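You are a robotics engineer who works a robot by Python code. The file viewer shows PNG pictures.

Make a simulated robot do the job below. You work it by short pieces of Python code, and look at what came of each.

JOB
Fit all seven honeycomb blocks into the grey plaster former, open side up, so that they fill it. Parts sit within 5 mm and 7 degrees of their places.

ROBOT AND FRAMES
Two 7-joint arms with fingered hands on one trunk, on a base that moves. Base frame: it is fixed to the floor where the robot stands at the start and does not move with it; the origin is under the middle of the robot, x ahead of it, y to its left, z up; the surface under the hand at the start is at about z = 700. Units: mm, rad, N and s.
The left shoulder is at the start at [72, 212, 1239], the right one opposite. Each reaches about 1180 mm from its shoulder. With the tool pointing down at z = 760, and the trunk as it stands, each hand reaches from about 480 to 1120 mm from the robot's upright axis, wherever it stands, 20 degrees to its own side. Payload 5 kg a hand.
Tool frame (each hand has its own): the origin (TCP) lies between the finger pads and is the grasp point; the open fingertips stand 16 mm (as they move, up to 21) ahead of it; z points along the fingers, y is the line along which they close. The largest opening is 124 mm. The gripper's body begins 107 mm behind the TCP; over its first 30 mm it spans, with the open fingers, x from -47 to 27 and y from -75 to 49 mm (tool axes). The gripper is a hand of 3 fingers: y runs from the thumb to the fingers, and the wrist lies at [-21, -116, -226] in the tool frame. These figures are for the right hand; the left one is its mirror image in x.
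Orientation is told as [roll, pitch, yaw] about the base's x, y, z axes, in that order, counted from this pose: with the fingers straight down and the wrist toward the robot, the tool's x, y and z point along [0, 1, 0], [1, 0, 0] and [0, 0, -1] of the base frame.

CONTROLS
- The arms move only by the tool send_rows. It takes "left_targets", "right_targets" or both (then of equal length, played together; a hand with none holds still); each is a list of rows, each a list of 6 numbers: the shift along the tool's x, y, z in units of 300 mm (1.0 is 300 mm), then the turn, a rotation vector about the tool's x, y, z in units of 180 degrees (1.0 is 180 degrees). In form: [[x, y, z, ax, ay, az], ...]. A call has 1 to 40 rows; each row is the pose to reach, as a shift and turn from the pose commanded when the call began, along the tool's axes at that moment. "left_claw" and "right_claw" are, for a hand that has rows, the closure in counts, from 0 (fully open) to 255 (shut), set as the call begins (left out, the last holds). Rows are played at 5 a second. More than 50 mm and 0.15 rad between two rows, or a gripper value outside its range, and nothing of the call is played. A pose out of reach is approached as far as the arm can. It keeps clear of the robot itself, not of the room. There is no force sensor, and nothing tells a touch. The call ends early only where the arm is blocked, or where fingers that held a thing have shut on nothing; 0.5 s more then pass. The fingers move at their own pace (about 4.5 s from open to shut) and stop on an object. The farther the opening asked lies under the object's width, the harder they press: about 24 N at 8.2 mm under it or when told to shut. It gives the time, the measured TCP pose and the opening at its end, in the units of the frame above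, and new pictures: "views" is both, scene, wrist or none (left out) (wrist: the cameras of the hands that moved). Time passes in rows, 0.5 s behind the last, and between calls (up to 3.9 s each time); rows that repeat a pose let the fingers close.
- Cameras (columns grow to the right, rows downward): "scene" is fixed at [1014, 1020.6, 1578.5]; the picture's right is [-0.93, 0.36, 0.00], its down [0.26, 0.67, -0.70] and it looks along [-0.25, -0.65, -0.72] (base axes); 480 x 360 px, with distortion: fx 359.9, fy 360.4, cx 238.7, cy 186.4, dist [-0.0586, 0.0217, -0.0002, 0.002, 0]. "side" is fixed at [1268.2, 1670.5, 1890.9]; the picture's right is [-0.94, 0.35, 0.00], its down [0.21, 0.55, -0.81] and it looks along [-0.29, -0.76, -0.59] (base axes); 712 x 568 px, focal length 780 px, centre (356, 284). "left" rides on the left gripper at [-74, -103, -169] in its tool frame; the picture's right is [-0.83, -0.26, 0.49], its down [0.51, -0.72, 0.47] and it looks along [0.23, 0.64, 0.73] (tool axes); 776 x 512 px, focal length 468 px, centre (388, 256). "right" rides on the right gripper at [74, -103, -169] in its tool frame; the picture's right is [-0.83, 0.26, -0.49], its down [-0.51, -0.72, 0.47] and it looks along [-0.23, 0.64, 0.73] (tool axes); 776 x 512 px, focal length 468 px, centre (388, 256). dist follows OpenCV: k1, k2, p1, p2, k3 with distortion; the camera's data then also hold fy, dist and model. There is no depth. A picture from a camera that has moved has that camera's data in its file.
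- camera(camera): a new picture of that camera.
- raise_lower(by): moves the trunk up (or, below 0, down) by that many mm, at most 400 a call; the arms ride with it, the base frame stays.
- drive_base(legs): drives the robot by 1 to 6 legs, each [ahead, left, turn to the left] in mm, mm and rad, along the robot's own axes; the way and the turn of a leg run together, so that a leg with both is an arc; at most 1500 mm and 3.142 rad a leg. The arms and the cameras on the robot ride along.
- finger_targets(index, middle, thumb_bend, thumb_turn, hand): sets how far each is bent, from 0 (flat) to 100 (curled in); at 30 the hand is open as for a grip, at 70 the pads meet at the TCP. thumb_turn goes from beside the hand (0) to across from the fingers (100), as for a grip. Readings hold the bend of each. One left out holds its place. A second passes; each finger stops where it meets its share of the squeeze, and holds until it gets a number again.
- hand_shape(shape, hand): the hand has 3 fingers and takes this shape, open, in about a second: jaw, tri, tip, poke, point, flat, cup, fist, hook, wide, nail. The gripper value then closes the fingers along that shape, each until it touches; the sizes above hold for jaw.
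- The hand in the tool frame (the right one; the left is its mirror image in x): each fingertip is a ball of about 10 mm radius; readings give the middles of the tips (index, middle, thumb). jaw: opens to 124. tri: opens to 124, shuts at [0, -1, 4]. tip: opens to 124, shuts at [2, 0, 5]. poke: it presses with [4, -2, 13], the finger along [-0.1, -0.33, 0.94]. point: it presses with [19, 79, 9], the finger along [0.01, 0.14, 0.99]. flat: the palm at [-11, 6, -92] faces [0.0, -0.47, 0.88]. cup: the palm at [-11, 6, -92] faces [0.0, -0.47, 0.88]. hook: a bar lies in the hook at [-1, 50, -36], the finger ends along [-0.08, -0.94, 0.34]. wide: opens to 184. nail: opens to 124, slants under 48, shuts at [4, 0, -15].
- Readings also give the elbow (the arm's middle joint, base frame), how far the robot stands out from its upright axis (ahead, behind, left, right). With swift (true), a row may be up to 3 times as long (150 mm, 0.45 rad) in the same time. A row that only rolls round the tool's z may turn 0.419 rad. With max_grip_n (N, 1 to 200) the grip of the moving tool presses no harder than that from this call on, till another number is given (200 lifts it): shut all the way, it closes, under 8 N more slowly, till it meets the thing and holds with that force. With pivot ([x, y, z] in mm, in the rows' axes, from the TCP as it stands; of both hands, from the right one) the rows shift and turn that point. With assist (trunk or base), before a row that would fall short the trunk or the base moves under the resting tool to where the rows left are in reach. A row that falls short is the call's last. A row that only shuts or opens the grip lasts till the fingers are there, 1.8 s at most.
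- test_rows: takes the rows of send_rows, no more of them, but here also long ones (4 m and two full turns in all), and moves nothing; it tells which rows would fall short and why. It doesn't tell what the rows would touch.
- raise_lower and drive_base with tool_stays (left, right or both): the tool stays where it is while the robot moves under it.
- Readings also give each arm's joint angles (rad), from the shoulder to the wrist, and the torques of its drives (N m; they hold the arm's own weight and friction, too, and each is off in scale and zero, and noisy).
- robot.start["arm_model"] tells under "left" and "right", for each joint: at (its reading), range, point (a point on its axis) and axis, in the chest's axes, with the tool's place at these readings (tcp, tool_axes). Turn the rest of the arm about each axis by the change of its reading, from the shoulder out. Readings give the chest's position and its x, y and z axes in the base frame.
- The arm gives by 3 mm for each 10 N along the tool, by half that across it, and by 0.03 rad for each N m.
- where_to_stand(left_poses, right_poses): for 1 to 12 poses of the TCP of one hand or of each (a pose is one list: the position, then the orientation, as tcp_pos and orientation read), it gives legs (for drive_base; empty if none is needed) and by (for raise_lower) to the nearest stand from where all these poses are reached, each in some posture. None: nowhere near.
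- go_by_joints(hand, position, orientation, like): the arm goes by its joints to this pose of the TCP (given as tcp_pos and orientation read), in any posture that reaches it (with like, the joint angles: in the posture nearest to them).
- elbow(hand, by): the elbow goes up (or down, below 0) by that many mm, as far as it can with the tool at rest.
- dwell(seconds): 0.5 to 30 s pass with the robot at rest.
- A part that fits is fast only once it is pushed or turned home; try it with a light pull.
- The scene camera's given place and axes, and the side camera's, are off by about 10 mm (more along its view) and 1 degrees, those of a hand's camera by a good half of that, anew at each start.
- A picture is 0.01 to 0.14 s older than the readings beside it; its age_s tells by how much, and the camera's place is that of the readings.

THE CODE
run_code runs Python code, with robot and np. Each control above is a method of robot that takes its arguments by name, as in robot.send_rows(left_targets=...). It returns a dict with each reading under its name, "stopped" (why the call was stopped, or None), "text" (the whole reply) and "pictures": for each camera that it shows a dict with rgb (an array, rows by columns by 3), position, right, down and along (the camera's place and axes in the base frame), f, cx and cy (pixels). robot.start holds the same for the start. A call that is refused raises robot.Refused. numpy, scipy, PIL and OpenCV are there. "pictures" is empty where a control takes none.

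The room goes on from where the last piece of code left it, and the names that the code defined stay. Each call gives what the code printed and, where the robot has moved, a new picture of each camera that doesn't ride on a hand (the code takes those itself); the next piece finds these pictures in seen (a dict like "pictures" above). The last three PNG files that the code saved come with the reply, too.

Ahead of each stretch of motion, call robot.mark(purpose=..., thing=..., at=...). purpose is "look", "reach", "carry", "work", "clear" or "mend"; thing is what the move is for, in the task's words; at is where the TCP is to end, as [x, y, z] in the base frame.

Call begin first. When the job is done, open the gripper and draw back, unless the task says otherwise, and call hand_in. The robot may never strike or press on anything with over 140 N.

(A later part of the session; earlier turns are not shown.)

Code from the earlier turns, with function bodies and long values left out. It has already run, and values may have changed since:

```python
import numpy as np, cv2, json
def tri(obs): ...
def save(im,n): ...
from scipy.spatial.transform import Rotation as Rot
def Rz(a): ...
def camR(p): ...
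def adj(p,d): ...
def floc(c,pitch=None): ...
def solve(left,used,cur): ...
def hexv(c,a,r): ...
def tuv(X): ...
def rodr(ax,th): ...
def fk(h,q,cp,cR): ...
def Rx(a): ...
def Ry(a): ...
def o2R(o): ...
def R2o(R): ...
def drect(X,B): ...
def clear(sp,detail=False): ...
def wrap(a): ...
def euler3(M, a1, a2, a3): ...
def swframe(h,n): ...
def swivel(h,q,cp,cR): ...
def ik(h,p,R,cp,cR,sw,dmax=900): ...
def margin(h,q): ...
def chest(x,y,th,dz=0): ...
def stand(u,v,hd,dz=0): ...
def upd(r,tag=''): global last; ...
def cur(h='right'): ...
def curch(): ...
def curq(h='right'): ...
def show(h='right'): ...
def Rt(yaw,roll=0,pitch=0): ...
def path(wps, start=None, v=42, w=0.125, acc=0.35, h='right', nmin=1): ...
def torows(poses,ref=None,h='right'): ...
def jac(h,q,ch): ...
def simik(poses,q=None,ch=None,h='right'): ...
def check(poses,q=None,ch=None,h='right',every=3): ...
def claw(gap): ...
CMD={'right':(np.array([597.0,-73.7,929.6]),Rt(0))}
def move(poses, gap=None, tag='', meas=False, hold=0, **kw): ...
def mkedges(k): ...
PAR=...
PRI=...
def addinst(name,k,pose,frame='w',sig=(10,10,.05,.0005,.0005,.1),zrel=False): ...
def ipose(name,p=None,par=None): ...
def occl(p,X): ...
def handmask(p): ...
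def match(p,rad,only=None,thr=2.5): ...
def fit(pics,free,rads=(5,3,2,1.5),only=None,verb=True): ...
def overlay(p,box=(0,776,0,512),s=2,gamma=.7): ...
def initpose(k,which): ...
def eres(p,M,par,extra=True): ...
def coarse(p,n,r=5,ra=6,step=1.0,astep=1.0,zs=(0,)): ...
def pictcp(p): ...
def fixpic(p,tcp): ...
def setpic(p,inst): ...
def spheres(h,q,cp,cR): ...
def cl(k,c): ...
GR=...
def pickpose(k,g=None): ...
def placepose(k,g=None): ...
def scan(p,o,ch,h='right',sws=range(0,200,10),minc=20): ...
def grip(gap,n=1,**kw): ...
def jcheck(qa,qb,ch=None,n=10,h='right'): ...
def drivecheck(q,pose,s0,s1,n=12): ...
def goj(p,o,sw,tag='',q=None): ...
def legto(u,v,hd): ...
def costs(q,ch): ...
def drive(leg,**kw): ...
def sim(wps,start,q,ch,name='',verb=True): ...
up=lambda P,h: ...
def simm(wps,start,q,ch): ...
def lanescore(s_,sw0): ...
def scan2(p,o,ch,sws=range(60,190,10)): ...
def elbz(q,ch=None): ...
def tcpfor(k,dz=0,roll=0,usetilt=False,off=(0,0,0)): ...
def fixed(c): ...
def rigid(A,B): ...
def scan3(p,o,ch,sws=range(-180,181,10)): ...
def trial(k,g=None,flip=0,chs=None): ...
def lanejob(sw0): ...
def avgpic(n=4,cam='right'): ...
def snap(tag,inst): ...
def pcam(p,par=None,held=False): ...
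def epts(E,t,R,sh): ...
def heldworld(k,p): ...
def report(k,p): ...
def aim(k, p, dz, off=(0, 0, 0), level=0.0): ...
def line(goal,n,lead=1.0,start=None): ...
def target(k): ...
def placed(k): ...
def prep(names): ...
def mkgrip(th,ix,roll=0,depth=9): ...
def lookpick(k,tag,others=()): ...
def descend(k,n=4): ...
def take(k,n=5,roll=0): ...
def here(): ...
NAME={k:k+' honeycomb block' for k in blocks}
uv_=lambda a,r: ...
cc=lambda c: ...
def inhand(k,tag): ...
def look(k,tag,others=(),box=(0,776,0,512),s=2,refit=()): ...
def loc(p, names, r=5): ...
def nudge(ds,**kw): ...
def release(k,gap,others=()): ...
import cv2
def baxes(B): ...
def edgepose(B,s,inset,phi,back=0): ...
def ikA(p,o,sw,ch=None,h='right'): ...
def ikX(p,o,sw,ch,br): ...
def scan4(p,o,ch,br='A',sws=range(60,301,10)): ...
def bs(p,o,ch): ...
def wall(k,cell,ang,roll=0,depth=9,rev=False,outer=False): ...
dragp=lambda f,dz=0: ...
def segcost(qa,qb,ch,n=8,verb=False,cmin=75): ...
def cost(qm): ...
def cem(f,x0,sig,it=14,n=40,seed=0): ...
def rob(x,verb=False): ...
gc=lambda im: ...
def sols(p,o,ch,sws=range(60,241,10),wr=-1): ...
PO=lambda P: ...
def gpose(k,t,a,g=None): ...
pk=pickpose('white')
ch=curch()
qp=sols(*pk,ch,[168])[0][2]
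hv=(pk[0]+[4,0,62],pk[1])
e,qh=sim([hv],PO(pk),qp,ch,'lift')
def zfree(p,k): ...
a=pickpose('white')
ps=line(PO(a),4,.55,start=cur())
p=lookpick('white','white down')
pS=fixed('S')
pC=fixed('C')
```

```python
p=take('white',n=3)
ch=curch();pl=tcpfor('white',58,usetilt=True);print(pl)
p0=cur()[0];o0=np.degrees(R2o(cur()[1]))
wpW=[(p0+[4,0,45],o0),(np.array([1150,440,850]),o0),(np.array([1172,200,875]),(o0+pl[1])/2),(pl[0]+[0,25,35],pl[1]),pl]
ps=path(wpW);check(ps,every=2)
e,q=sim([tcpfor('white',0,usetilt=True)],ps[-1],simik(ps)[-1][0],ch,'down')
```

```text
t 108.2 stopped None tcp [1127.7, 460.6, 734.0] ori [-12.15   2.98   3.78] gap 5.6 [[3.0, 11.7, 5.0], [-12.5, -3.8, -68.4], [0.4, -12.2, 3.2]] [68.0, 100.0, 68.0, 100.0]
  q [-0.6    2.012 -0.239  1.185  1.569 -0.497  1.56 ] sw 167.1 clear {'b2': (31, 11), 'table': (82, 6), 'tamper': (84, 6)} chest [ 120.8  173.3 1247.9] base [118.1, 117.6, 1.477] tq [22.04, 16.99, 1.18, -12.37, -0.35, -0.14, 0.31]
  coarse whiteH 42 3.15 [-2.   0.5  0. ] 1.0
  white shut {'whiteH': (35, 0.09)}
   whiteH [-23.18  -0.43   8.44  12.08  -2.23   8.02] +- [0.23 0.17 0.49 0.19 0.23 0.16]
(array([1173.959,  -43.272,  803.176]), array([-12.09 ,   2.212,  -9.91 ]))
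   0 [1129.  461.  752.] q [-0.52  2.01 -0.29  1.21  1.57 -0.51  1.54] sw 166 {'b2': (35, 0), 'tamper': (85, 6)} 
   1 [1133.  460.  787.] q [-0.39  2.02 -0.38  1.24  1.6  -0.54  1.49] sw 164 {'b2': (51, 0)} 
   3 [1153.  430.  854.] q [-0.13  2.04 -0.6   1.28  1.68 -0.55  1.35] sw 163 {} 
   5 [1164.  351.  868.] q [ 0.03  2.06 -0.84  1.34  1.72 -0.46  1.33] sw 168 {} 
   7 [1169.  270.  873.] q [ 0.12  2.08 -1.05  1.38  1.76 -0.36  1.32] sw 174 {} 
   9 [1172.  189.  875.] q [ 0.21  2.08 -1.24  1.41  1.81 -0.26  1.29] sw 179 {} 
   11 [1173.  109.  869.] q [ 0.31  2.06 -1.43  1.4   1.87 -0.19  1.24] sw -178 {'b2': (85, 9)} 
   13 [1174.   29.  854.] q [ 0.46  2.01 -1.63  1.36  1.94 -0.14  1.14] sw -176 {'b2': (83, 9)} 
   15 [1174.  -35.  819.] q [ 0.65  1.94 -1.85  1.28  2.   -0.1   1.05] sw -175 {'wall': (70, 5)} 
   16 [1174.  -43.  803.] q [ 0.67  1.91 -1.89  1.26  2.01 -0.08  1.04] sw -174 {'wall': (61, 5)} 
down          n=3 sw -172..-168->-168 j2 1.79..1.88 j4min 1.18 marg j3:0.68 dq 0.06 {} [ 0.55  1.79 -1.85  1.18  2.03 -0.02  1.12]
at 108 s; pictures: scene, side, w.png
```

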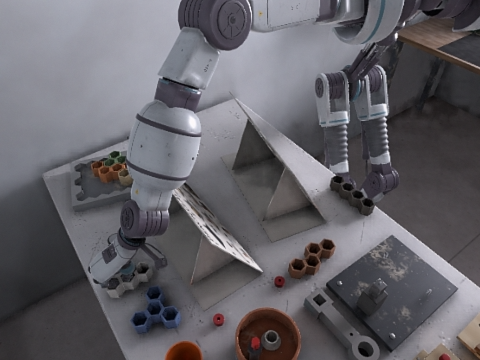

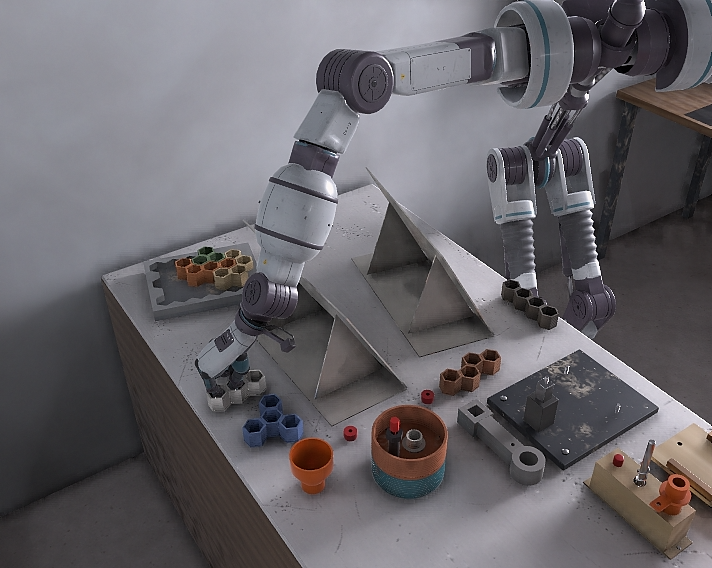

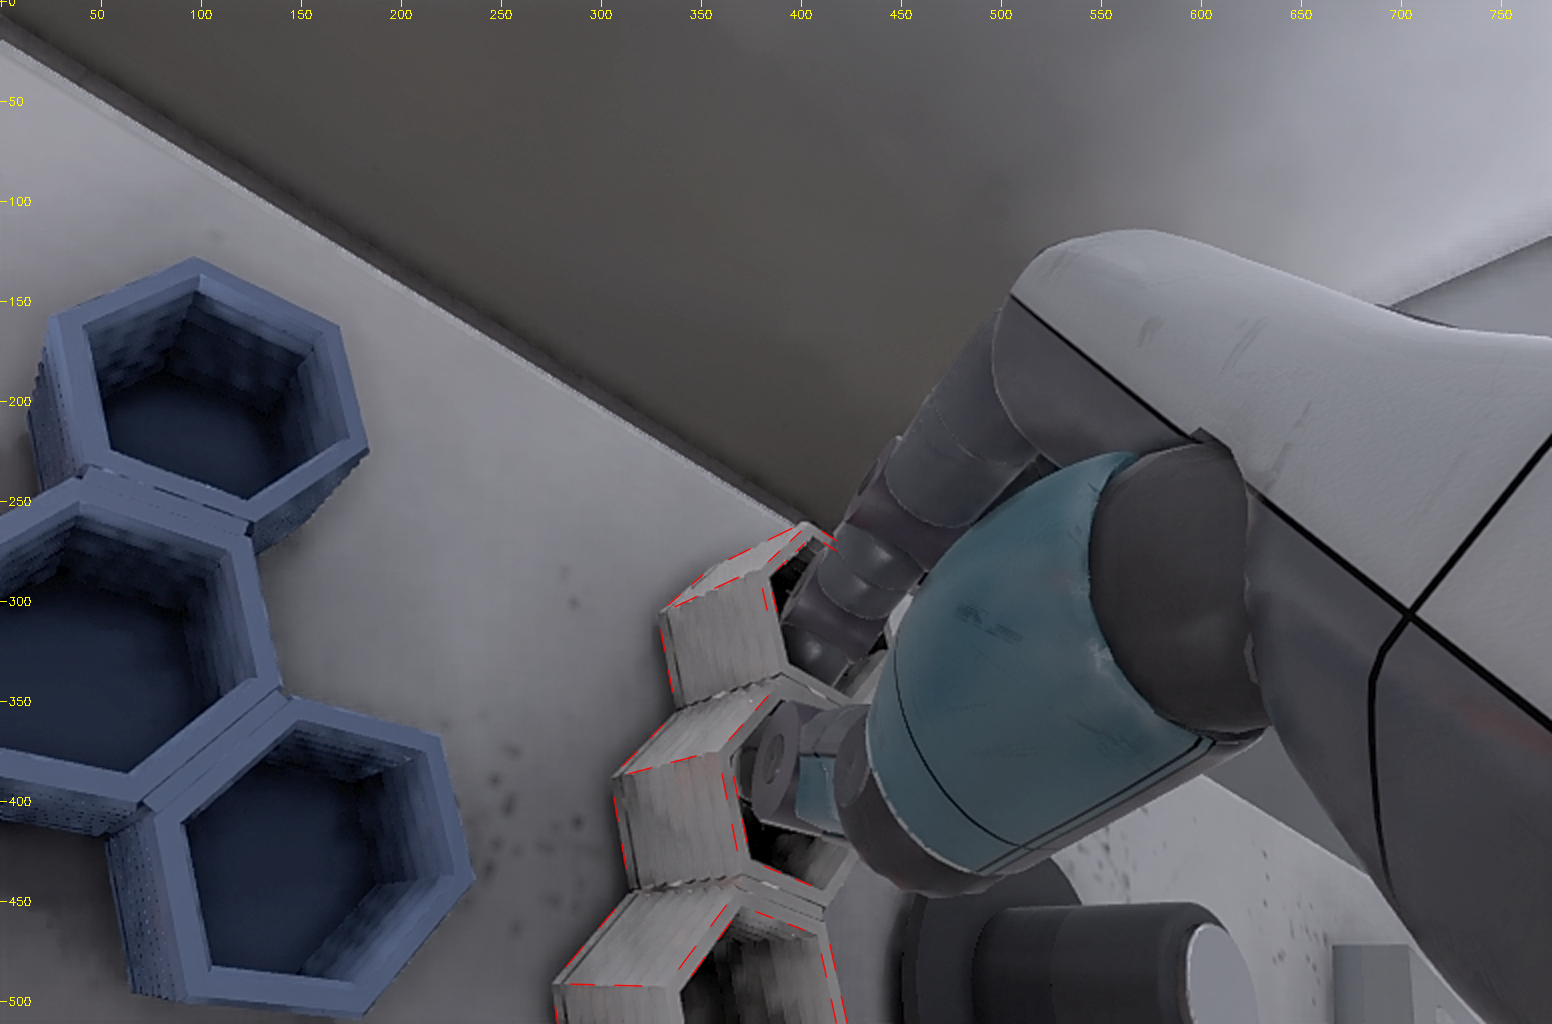

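```python
robot.mark(purpose='carry',thing=NAME['white'],at=tcpfor('white',0,usetilt=True)[0].tolist())
nudge([(0,0,6),(1,0,22),(4,0,50),(10,-2,82),(14,-4,100)])
p=inhand('white','white lifted')
sv_=lambda q:np.linalg.svd(jac('right',np.array(q),curch())[2])[1].round(3)
print(sv_(q),sv_([1.873,0.579,2.084,1.3,-1.738,-0.483,0.389]))
for s in sorted(sols(*tcpfor('white',10,usetilt=True),curch(),range(70,200,10)),key=lambda s:s[1]): print(s[1],s[2].round(2),s[3],round(s[4],2),sv_(s[2])[-2:])
```

```text
t 109.8 stopped None tcp [1140.5, 456.8, 833.6] ori [-12.09   3.04   3.84] gap 5.5 [[3.0, 11.7, 5.0], [-12.5, -2.7, -70.5], [0.4, -12.2, 3.2]] [67.0, 100.0, 69.0, 100.0]
  q [-0.234  2.044 -0.487  1.264  1.655 -0.569  1.4  ] sw 162.6 clear {'b2': (85, 0)} chest [ 121.5  173.1 1247.9] base [118.1, 117.6, 1.477] tq [20.3, 27.93, 2.81, -13.78, -0.5, -0.12, 0.2]
  coarse whiteH 41 3.53 [0. 0. 0.] 0.0
  white lifted {'whiteH': (38, 0.08)}
   whiteH [-22.5   -0.84   8.71  11.89  -0.68   8.74] +- [0.23 0.19 0.5  0.21 0.22 0.16]
[1.98  1.83  1.337 0.313 0.28  0.028] [1.861 1.762 1.45  0.438 0.317 0.127]
70 [-0.46  0.71  1.23  1.22  0.56 -1.08  0.64] (np.float64(58.92740477784122), 'wall', 12) 0.69 [0.325 0.183]
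70 [ 2.68  2.43 -1.91  1.22  0.56 -1.08  0.64] (np.float64(58.89360861471471), 'wall', 12) 0.14 [0.325 0.183]
80 [-0.58  0.75  1.16  1.22  0.66 -1.02  0.73] (np.float64(45.342910635149224), 'wall', 15) 0.57 [0.311 0.179]
80 [ 2.56  2.39 -1.98  1.22  0.66 -1.02  0.73] (np.float64(45.30454449418812), 'wall', 15) 0.17 [0.312 0.179]
90 [-0.7   0.79  1.1   1.22  0.74 -0.96  0.83] (np.float64(36.14471958329682), 'wall', 15) 0.45 [0.297 0.173]
90 [ 2.44  2.35 -2.04  1.22  0.74 -0.96  0.83] (np.float64(36.086328477825134), 'wall', 15) 0.21 [0.297 0.173]
100 [-0.83  0.83  1.04  1.22  0.83 -0.88  0.92] (np.float64(33.43316797999273), 'wall', 15) 0.33 [0.28  0.166]
100 [ 2.32  2.31 -2.1   1.22  0.83 -0.88  0.92] (np.float64(33.35491514626216), 'wall', 15) 0.26 [0.28  0.166]
110 [ 2.19  2.26 -2.15  1.22  0.91 -0.8   1.01] (np.float64(37.19325267345778), 'wall', 15) 0.31 [0.262 0.156]
110 [-0.95  0.88  0.99  1.22  0.91 -0.8   1.01] (np.float64(37.2906837552423), 'wall', 15) 0.2 [0.262 0.156]
120 [ 2.06  2.2  -2.19  1.22  0.98 -0.72  1.1 ] (np.float64(47.484736931952455), 'wall', 15) 0.36 [0.243 0.145]
120 [-1.08  0.94  0.95  1.22  0.98 -0.72  1.1 ] (np.float64(47.60002786532675), 'wall', 15) 0.07 [0.243 0.145]
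130 [ 1.92  2.15 -2.22  1.22  1.06 -0.63  1.19] (np.float64(60.70113576865765), 'wall', 12) 0.34 [0.224 0.132]
140 [ 1.78  2.09 -2.24  1.22  1.12 -0.54  1.27] (np.float64(65.05884336223124), 'wall', 4) 0.32 [0.207 0.117]
150 [ 1.62  2.03 -2.25  1.22  1.19 -0.44  1.36] (np.float64(65.05108458212737), 'wall', 4) 0.32 [0.191 0.099]
160 [ 1.43  1.97 -2.22  1.22  1.24 -0.34  1.46] (np.float64(65.0503229434708), 'wall', 4) 0.34 [0.182 0.08 ]
170 [ 1.21  1.91 -2.17  1.22  1.27 -0.25  1.57] (np.float64(65.05886136353467), 'wall', 4) 0.4 [0.18 0.06]
180 [ 0.94  1.86 -2.06  1.22  1.25 -0.15  1.73] (np.float64(65.08032588942825), 'wall', 4) 0.51 [0.187 0.041]
190 [ 0.61  1.82 -1.88  1.22  0.89 -0.05  2.24] (np.float64(65.11646902149823), 'wall', 4) 0.69 [0.186 0.05 ]
at 110 s; pictures: scene, side, w.png
```

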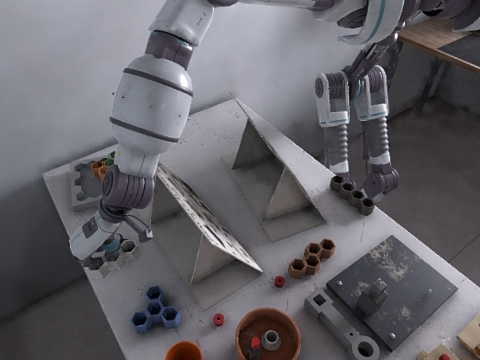

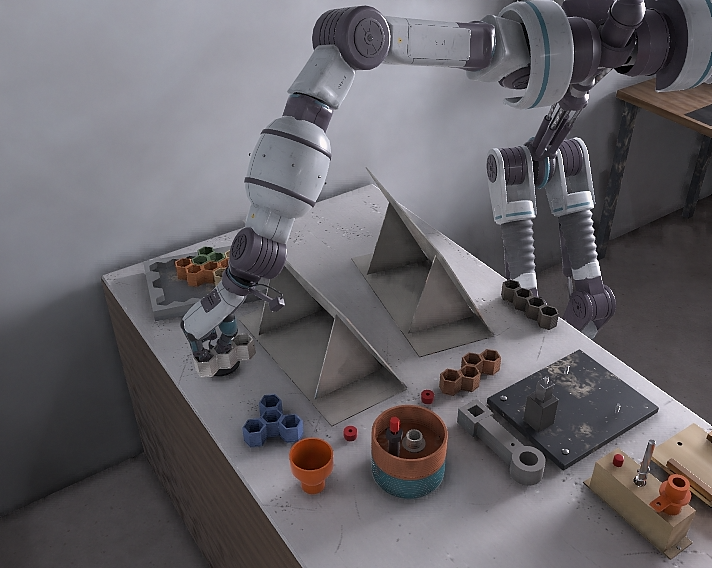

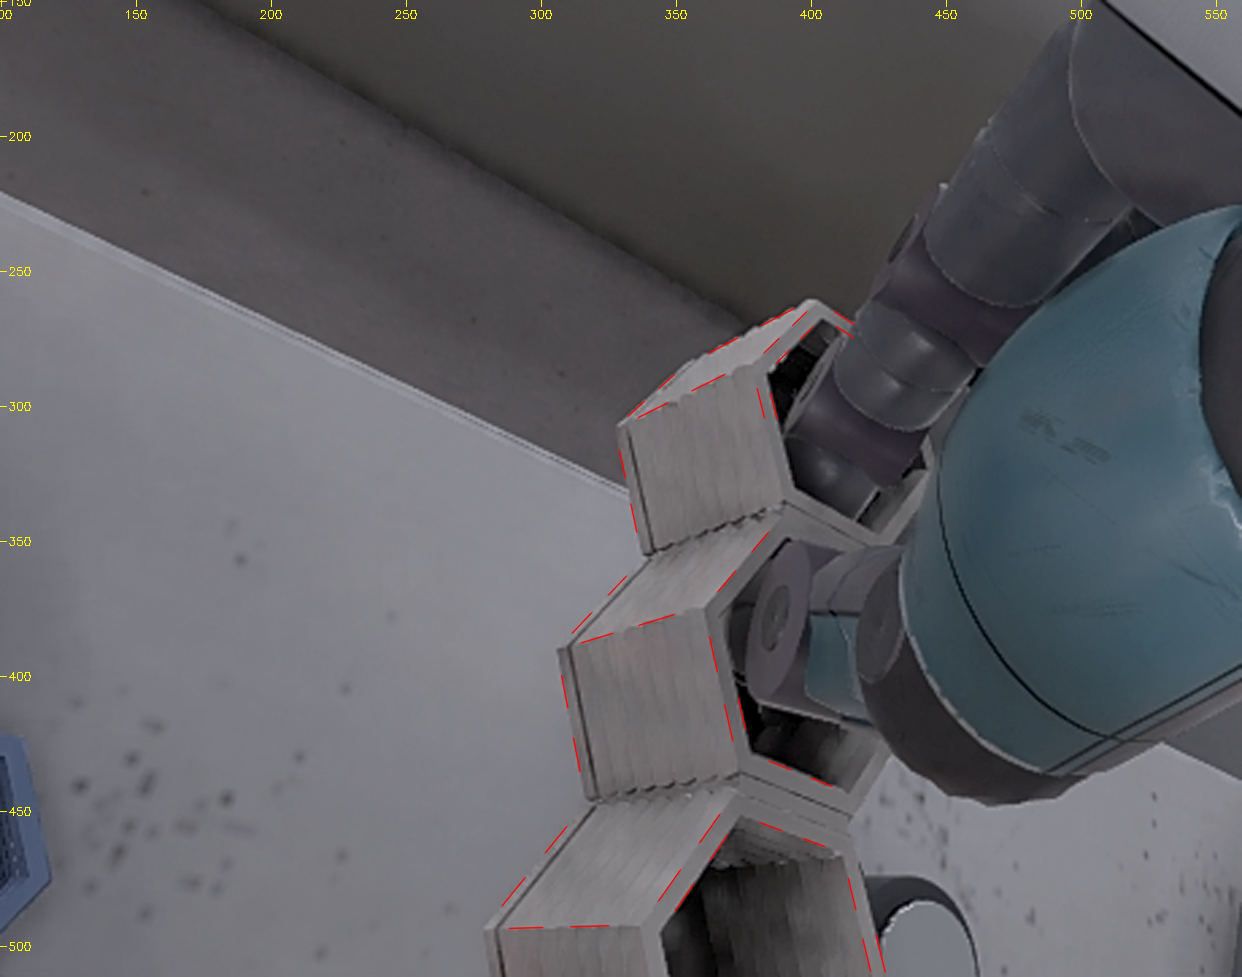

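```python
ch=curch();pl=tcpfor('white',60,usetilt=True)
for sw in(70,145):
    q=sols(*pl,ch,[sw])[0][2];print(q);segcost(curq(),q,ch,verb=True);jcheck(curq(),q,n=10);e,q2=sim([tcpfor('white',0,usetilt=True)],PO(pl),q,ch,'down');print(sv_(q2))
```

```text
[-0.525  0.718  1.3    1.285  0.603 -1.151  0.626]
dev 141 sink 90 clear -24 self 407 L 695 A 0.88
  0.00 [1141.  457.  833.] [-12.   3.   4.] sw 163 {'b2': (85, 0)}
  0.10 [1103.  472.  777.] [-11.   8.   8.] sw 151 {'b2': (45, 0)}
  0.20 [1077.  482.  741.] [-9. 12. 12.] sw 140 {'b2': (22, 0), 'table': (84, 6)}
  0.30 [1065.  484.  721.] [-7. 13. 15.] sw 129 {'b2': (14, 0), 'table': (63, 6)}
  0.40 [1068.  473.  715.] [-5. 13. 17.] sw 118 {'b2': (1, 12), 'table': (56, 6), 'tamper': (87, 4)}
  0.50 [1085.  445.  718.] [-3. 12. 16.] sw 108 {'b2': (-6, 12), 'table': (60, 6), 'tamper': (60, 4)}
  0.60 [1112.  395.  727.] [-3. 10. 14.] sw 99 {'b2': (-10, 13), 'table': (71, 6), 'tamper': (21, 6)}
  0.70 [1143.  322.  741.] [-4.  8. 10.] sw 90 {'b2': (-10, 12), 'table': (87, 6), 'tamper': (25, 8)}
  0.80 [1169.  223.  758.] [-5.  5.  5.] sw 83 {'b2': (11, 11)}
  0.90 [1182.  100.  780.] [-8.  3. -2.] sw 76 {'b2': (59, 9), 'wall': (84, 19)}
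  1.00 [1174.  -43.  805.] [-12.   1. -10.] sw 70 {'wall': (50, 18)}
down          n=3 sw 70..71->71 j2 0.71..0.72 j4min 1.21 marg j1:0.64 dq 0.04 {'wall': (53, 18, 'r0')} [-0.46  0.71  1.21  1.21  0.56 -1.06  0.64] 
[2.033 1.753 1.133 0.485 0.322 0.18 ]
[ 1.558  2.104 -2.106  1.285  1.225 -0.509  1.263]
dev 197 sink 0 clear 61 self 438 L 679 A 0.48
  0.00 [1141.  457.  833.] [-12.   3.   4.] sw 163 {'b2': (85, 0)}
  0.10 [1179.  421.  885.] [-12.  -1.   3.] sw 162 {}
  0.20 [1210.  374.  929.] [-12.  -4.   2.] sw 161 {}
  0.30 [1234.  319.  962.] [-12.  -6.   0.] sw 160 {}
  0.40 [1251.  258.  983.] [-12.  -8.  -2.] sw 158 {}
  0.50 [1258.  194.  988.] [-12.  -8.  -4.] sw 156 {}
  0.60 [1257.  131.  979.] [-12.  -8.  -6.] sw 153 {}
  0.70 [1248.   73.  954.] [-12.  -7.  -8.] sw 151 {}
  0.80 [1231.   22.  916.] [-12.  -5.  -9.] sw 149 {}
  0.90 [1205.  -17.  865.] [-12.  -3. -10.] sw 147 {'wall': (81, 5)}
  1.00 [1173.  -43.  805.] [-12.   1. -10.] sw 145 {'wall': (61, 5)}
down          n=3 sw 146..150->150 j2 2.02..2.08 j4min 1.21 marg j3:0.29 dq 0.08 {} [ 1.65  2.02 -2.28  1.21  1.17 -0.44  1.37] 
[2.033 1.825 1.111 0.476 0.185 0.099]
at 110 s; pictures: none, as the robot has not moved
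```

```python
q=sols(*pl,ch,[152])[0][2];segcost(curq(),q,ch,verb=True)
goj(*pl,None,q=q)
OT=['greenP','orangeP','creamP']
p=look('white','white 60',OT)
```

```text
dev 174 sink 0 clear 61 self 441 L 643 A 0.44
asked q [ 1.434  2.068 -2.099  1.285  1.274 -0.437  1.315]
t 115.7 stopped None tcp [1173.8, -42.6, 805.8] ori [-12.15   0.63 -10.6 ] gap 5.4 [[3.0, 11.7, 5.0], [-13.0, -2.5, -70.8], [0.0, -10.2, 2.3]] [67.0, 100.0, 69.0, 100.0]
  q [ 1.398  2.058 -2.093  1.285  1.285 -0.424  1.332] sw 153.9 clear {'wall': (61, 5)} chest [ 121.3  172.6 1247.6] base [118.0, 117.6, 1.477] tq [-12.66, 23.03, 4.57, -11.45, -0.36, 0.18, 0.34]
  coarse whiteH 43 3.78 [0. 0. 0.] 0.0
  white 60 {'whiteH': (37, 0.11)}
   whiteH [-22.35   0.03   9.35  11.64   0.11   7.36] +- [0.24 0.2  0.52 0.2  0.22 0.17]
  white 60 {'former': (42, 0.07), 'greenP': (4, 0.11), 'orangeP': (47, 0.16)}
   n_white 60 [-0.   -0.22  0.38  0.05 -0.01 -0.02] +- [0.38 0.36 0.26 0.07 0.08 0.06]
   greenP [1067.97  -11.37  754.54   -0.01    0.01   -1.18] +- [0.18 0.5  0.2  0.06 0.06 0.42]
   orangeP [1084.97   27.5   754.59   -0.01   -0.04   -2.26] +- [0.13 0.18 0.18 0.06 0.06 0.12]
   creamP [1011.81   47.42  754.51    0.05    0.01   -1.63] +- [0.5  0.5  0.2  0.06 0.06 0.46]
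   placed green [-0.23 -0.09  0.16] [-0.01  0.01  0.47]
   placed orange [-0.17 -0.26  0.19] [-0.01 -0.04 -0.61]
   placed cream [-0.19 -0.69  0.13] [0.05 0.01 0.02]
white top off [ 1.17  1.45 60.61] foot off [ 0.64  1.21 60.61] yaw off -1.55 lean [0.79 0.36] 
  feet [[0.7, 2.3, 61.2], [0.6, 1.2, 60.6], [0.6, 0.1, 60.0]] 
  cmd-meas [-0.27 -0.44 -0.35] [ 0.26 -0.    0.13]
at 116 s; pictures: scene, side, w.png
```

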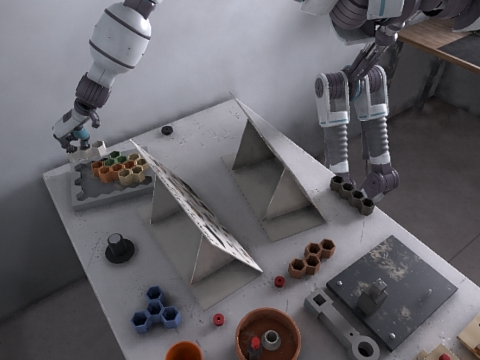

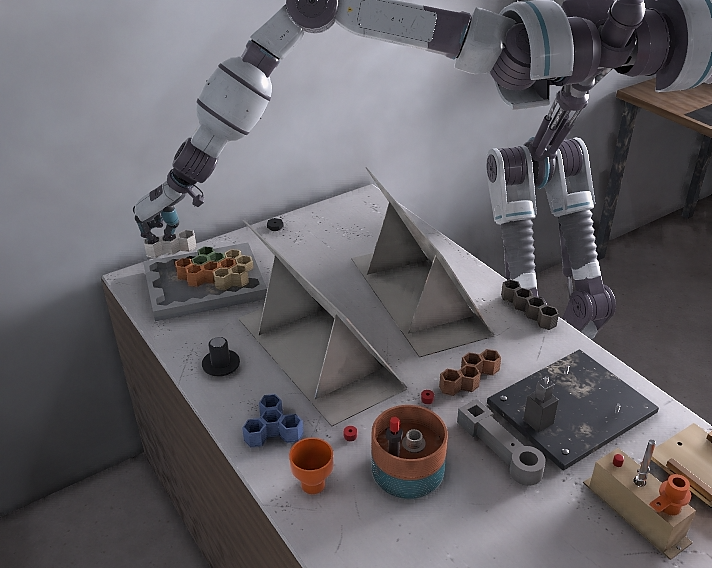

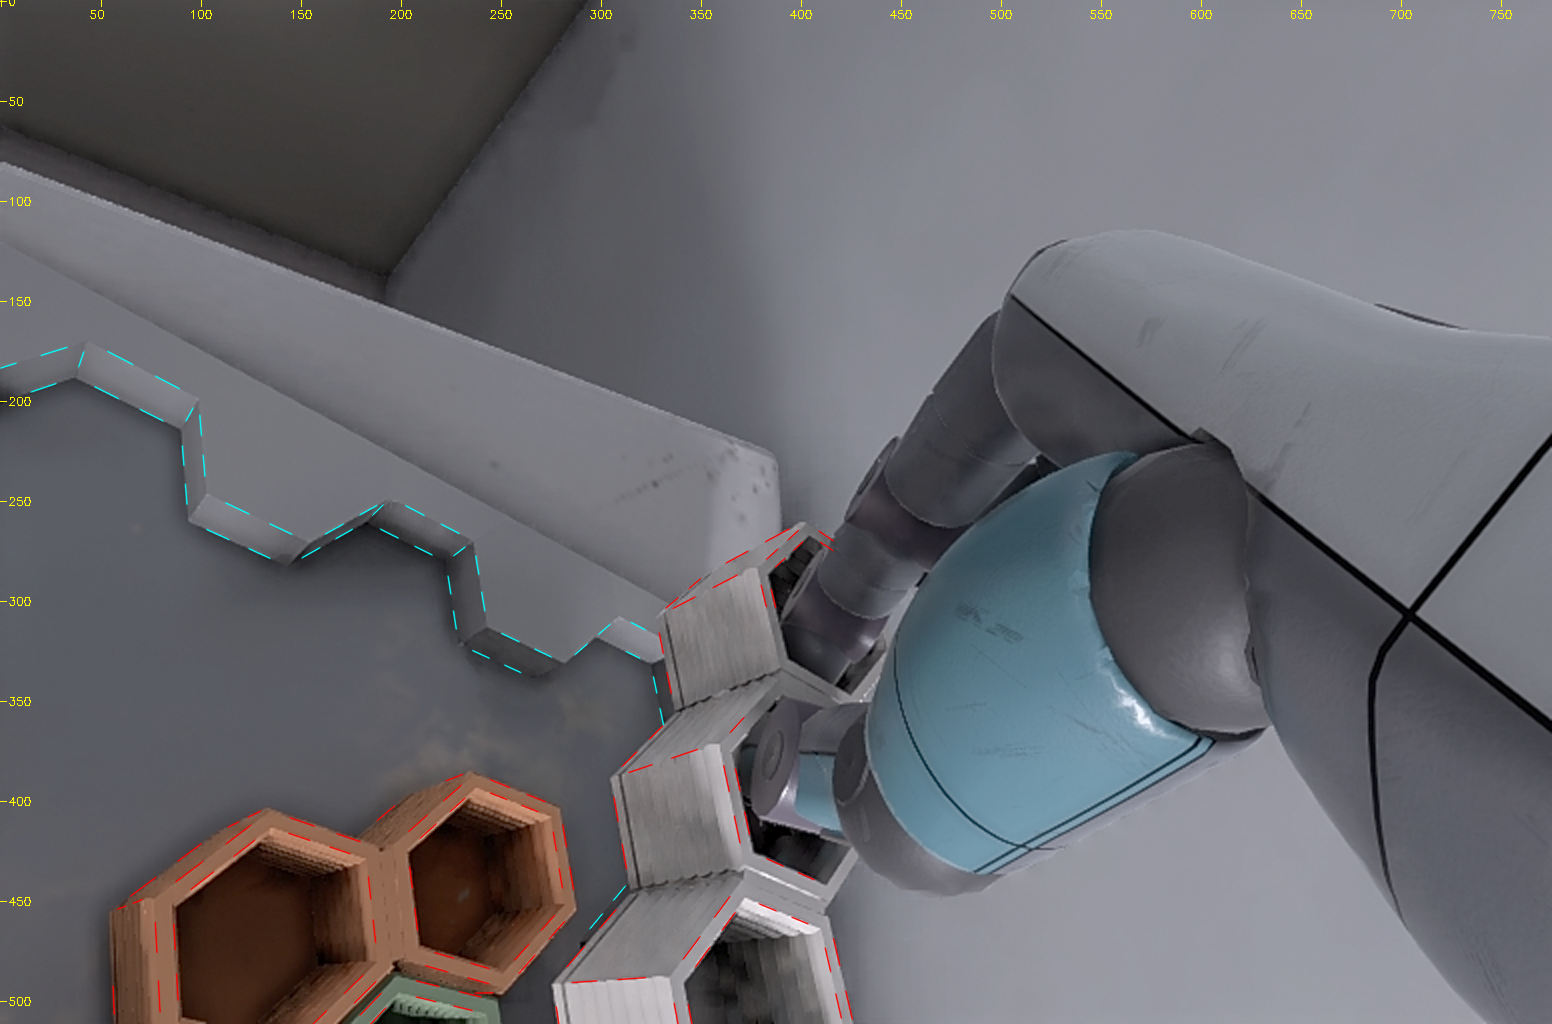

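```python
off=(-.5,.3,0)
move(line(aim('white',p,44,off,level=1),3,.6))
p=look('white','white 44',OT)
```

```text
t 116.8 stopped None tcp [1172.8, -43.9, 788.8] ori [-11.52   0.    -8.94] gap 5.4 [[3.0, 11.7, 5.0], [-13.0, -2.5, -70.8], [0.0, -10.2, 2.3]] [67.0, 100.0, 69.0, 100.0]
  q [ 1.426  2.042 -2.143  1.279  1.204 -0.374  1.403] sw 155.1 clear {'wall': (63, 5)} chest [ 121.3  172.6 1247.6] base [118.1, 117.6, 1.477] tq [-12.85, 23.0, 4.39, -11.42, -0.45, -0.08, 0.26]
  coarse whiteH 43 3.88 [0. 0. 0.] 0.0
  white 44 {'whiteH': (38, 0.11)}
   whiteH [-22.27  -0.03   9.19  11.75   0.1    7.38] +- [0.23 0.2  0.5  0.19 0.22 0.16]
  white 44 {'former': (36, 0.1), 'greenP': (5, 0.12), 'orangeP': (50, 0.19)}
   n_white 44 [-0.8  -0.79  0.04  0.09 -0.01 -0.05] +- [0.33 0.34 0.27 0.07 0.07 0.06]
   greenP [1068.09  -11.08  754.53   -0.01    0.02   -1.14] +- [0.18 0.29 0.2  0.06 0.06 0.4 ]
   orangeP [1084.99   27.62  754.64    0.01   -0.05   -2.22] +- [0.14 0.18 0.18 0.05 0.06 0.12]
   creamP [1011.81   47.42  754.51    0.05    0.01   -1.63] +- [0.5  0.5  0.2  0.06 0.06 0.46]
   placed green [-0.12  0.2   0.14] [-0.01  0.02  0.52]
   placed orange [-0.14 -0.14  0.24] [ 0.01 -0.05 -0.56]
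   placed cream [-0.19 -0.69  0.13] [0.05 0.01 0.02]
white top off [ 0.22  0.39 43.22] foot off [ 0.21  0.55 43.22] yaw off 0.18 lean [ 0.02 -0.23] 
  feet [[0.2, 0.4, 43.2], [0.2, 0.5, 43.2], [0.2, 0.7, 43.2]] 
  cmd-meas [-0.66  0.33  0.3 ] [ 0.11 -0.05  0.02]
at 117 s; pictures: scene, side, w.png
```

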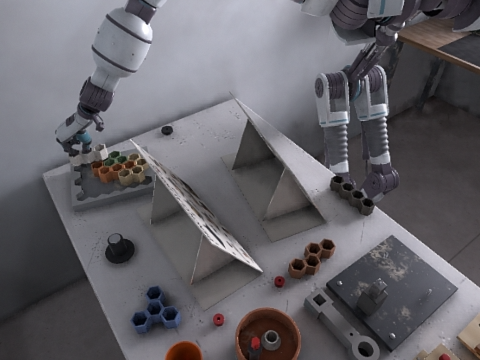

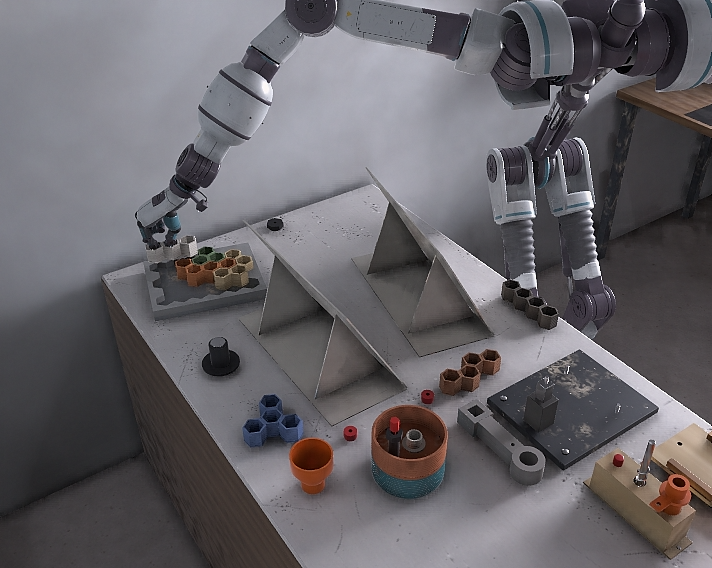

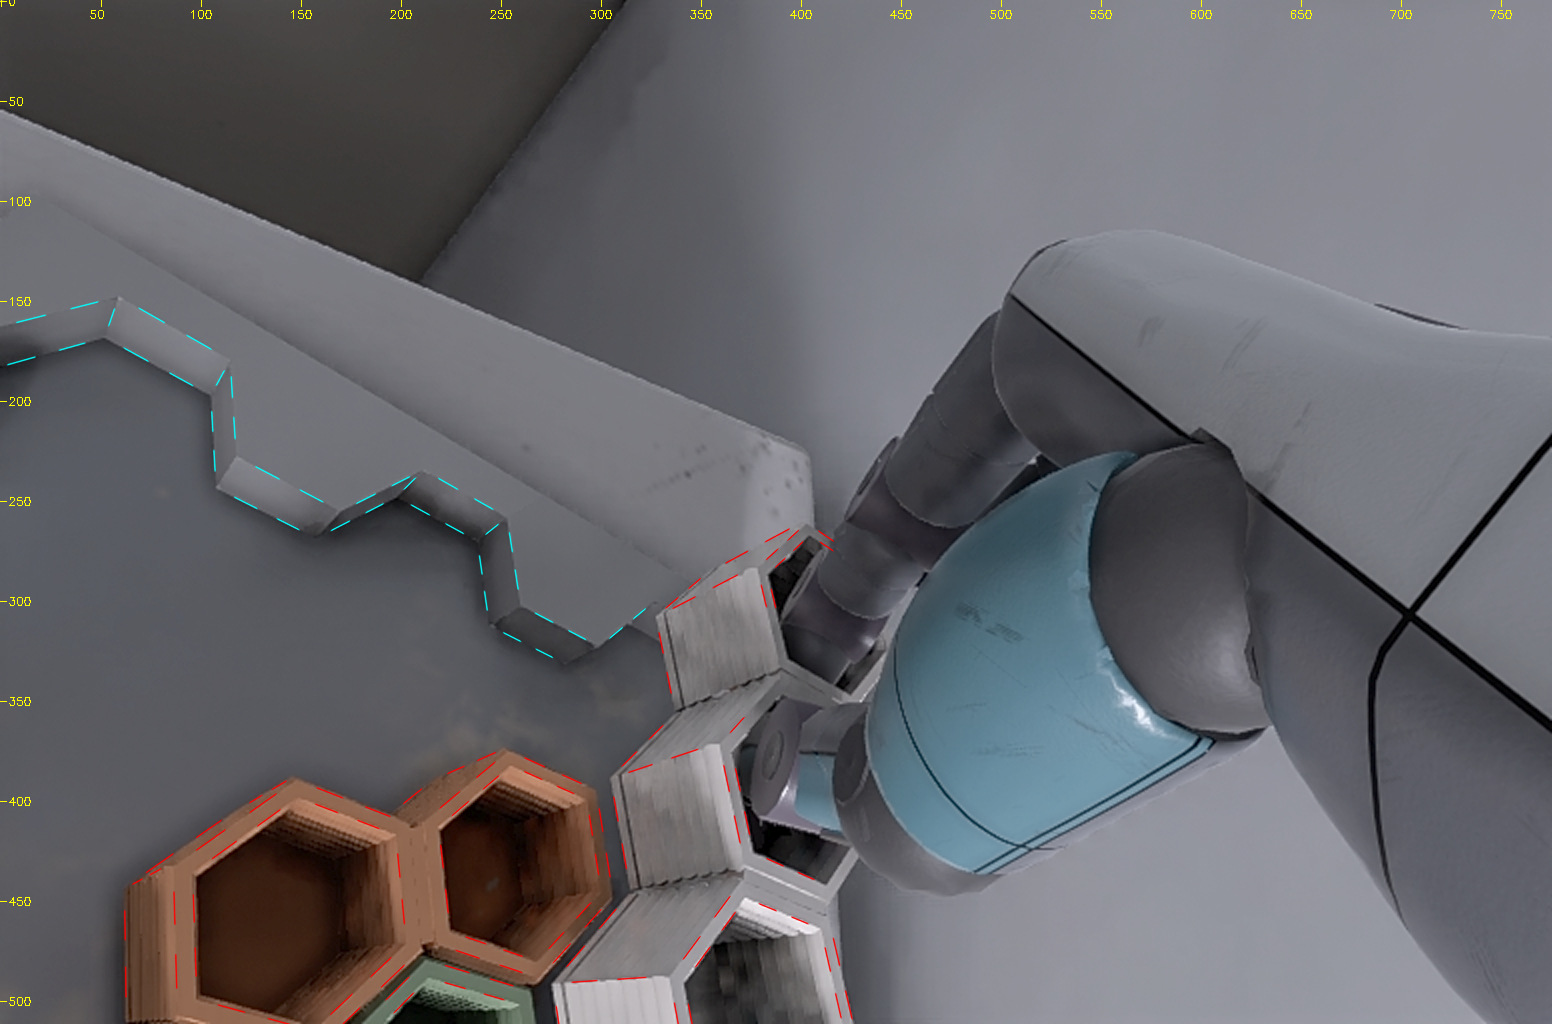

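```python
def lower(goal,fs,lead=.3):
    p0,R0_=CMD['right'];rv=Rot.from_matrix(goal[1]@R0_.T).as_rotvec()
    return [(p0+(goal[0]-p0)*[min(1,f/lead),min(1,f/lead),f],Rot.from_rotvec(rv*min(1,f/lead)).as_matrix()@R0_) for f in fs]
move(lower(aim('white',p,22,off),(.12,.35,.7,1.0),.2))
p=look('white','white 22',OT)
```

```text
t 118.0 stopped None tcp [1172.6, -44.3, 767.3] ori [-11.52   0.17  -8.77] gap 5.5 [[3.1, 12.8, 5.5], [-13.0, -2.5, -70.8], [0.0, -10.1, 2.1]] [66.0, 100.0, 69.0, 100.0]
  q [ 1.454  2.005 -2.201  1.25   1.19  -0.353  1.44 ] sw 157.0 clear {'wall': (63, 5)} chest [ 121.3  172.8 1247.6] base [118.1, 117.6, 1.477] tq [-11.5, 21.3, 2.9, -9.42, -0.14, -0.04, 0.17]
  coarse whiteH 36 2.15 [-0.25 -1.75  1.  ] 2.0
  white 22 {'whiteH': (20, 0.23)}
   whiteH [-20.6   -2.67   7.89  14.7    1.05   9.27] +- [0.51 0.43 1.11 0.38 0.42 0.36]
  white 22 {'former': (36, 0.08), 'greenP': (5, 0.08), 'orangeP': (46, 0.21)}
   n_white 22 [-0.12 -2.08  0.06  0.03  0.01  0.04] +- [0.31 0.32 0.24 0.07 0.07 0.06]
   greenP [1067.9   -11.42  754.55   -0.01    0.01   -1.25] +- [0.17 0.28 0.2  0.06 0.06 0.39]
   orangeP [1084.86   27.77  754.59    0.     -0.04   -1.54] +- [0.14 0.17 0.18 0.05 0.06 0.12]
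   creamP [1011.81   47.42  754.51    0.05    0.01   -1.63] +- [0.5  0.5  0.2  0.06 0.06 0.46]
   placed green [-0.31 -0.14  0.16] [-0.01  0.01  0.4 ]
   placed orange [-0.27  0.01  0.19] [ 0.   -0.04  0.11]
   placed cream [-0.19 -0.69  0.13] [0.05 0.01 0.02]
white top off [ 2.22 -3.09 21.85] foot off [ 1.77 -0.84 21.92] yaw off 2.06 lean [ 0.66 -3.35] 
  feet [[1.8, -2.4, 22.4], [1.8, -0.8, 21.9], [1.8, 0.7, 21.5]] 
  cmd-meas [-1.19  0.42  0.58] [ 0.08 -0.22 -0.34]
at 118 s; pictures: scene, side, w.png
```

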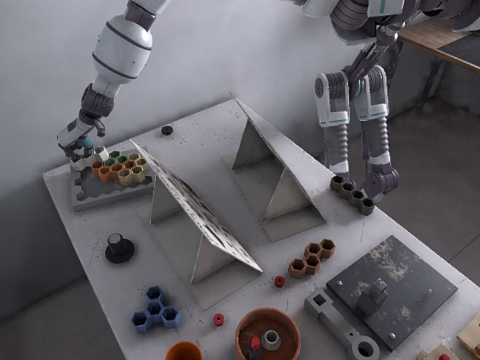

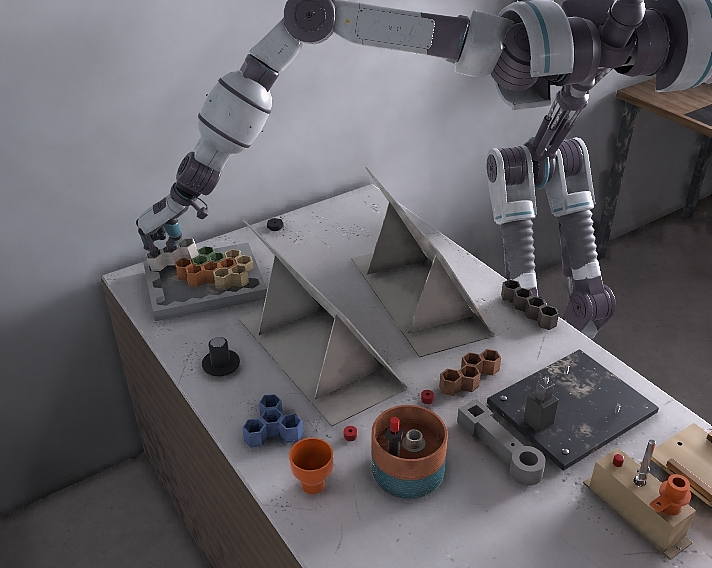

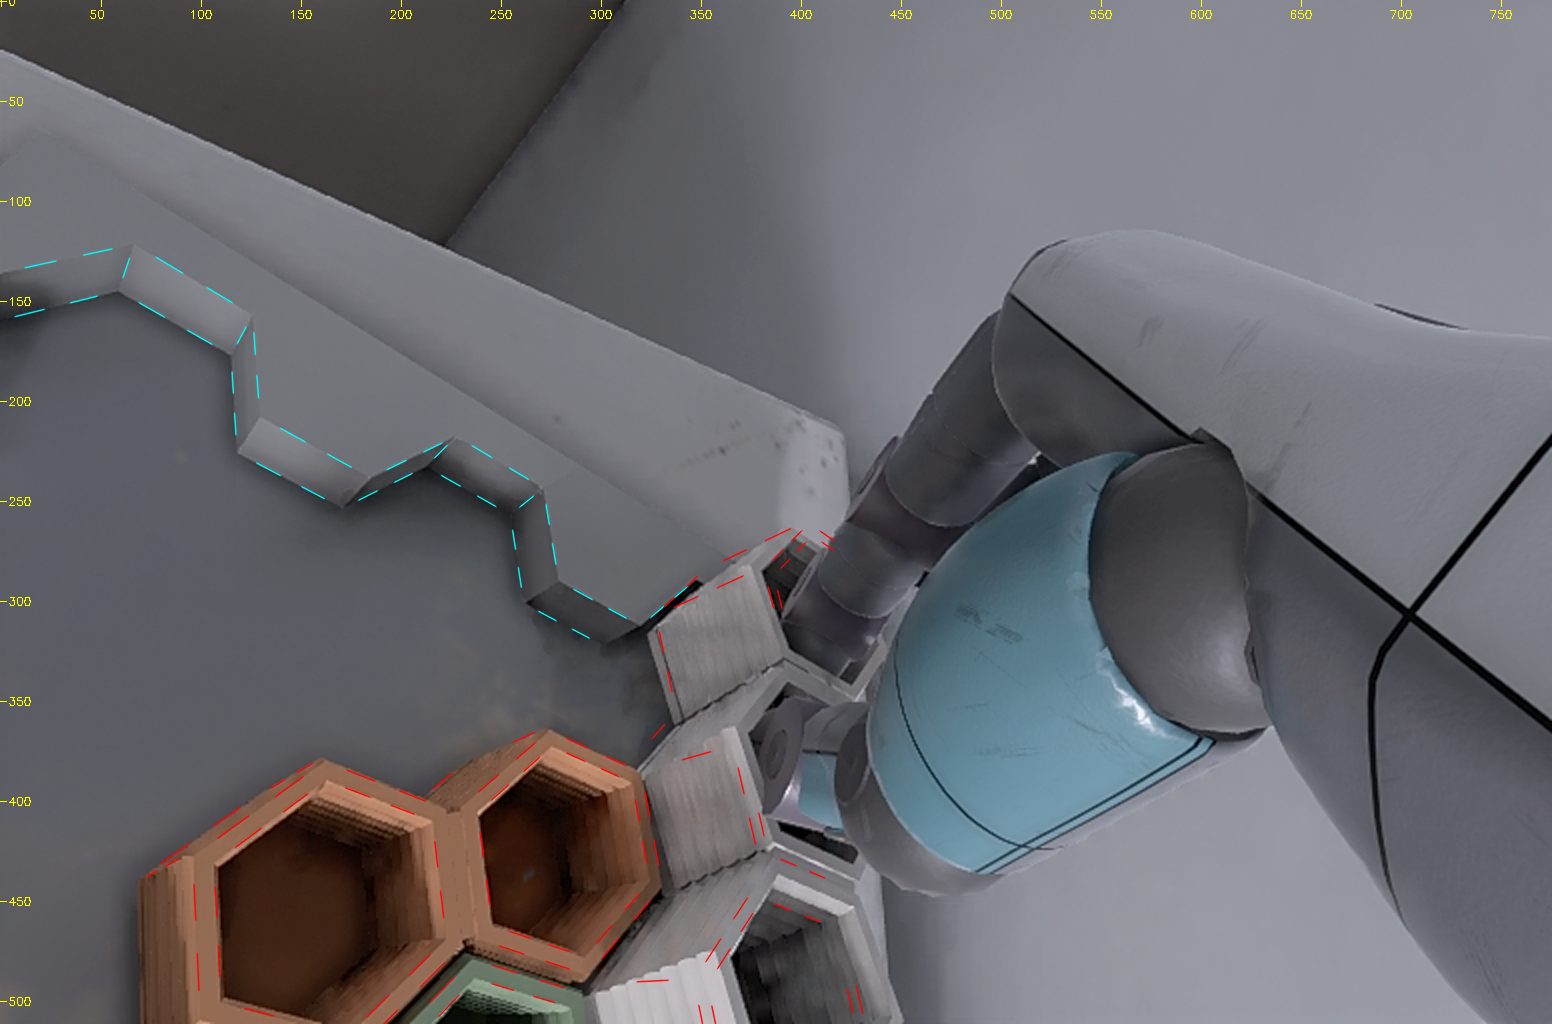

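```python
save(cv2.resize(np.clip(p['rgb'][230:512,180:500],0,255).astype(np.uint8),None,fx=4,fy=4,interpolation=cv2.INTER_CUBIC),'w1.png')
def sidez(nm='s.png'):
    a=np.mean([fixed('S')['rgb'].astype(float) for i in range(3)],0)[215:325,130:280];b=np.mean([fixed('C')['rgb'].astype(float) for i in range(3)],0)[135:205,55:165]
    save(np.hstack([cv2.resize(a.astype(np.uint8),(900,660),interpolation=cv2.INTER_CUBIC),cv2.resize(b.astype(np.uint8),(1037,660),interpolation=cv2.INTER_CUBIC)]),nm)
sidez('s1.png')
```

```text
at 118 s; pictures: w1.png, s1.png
```

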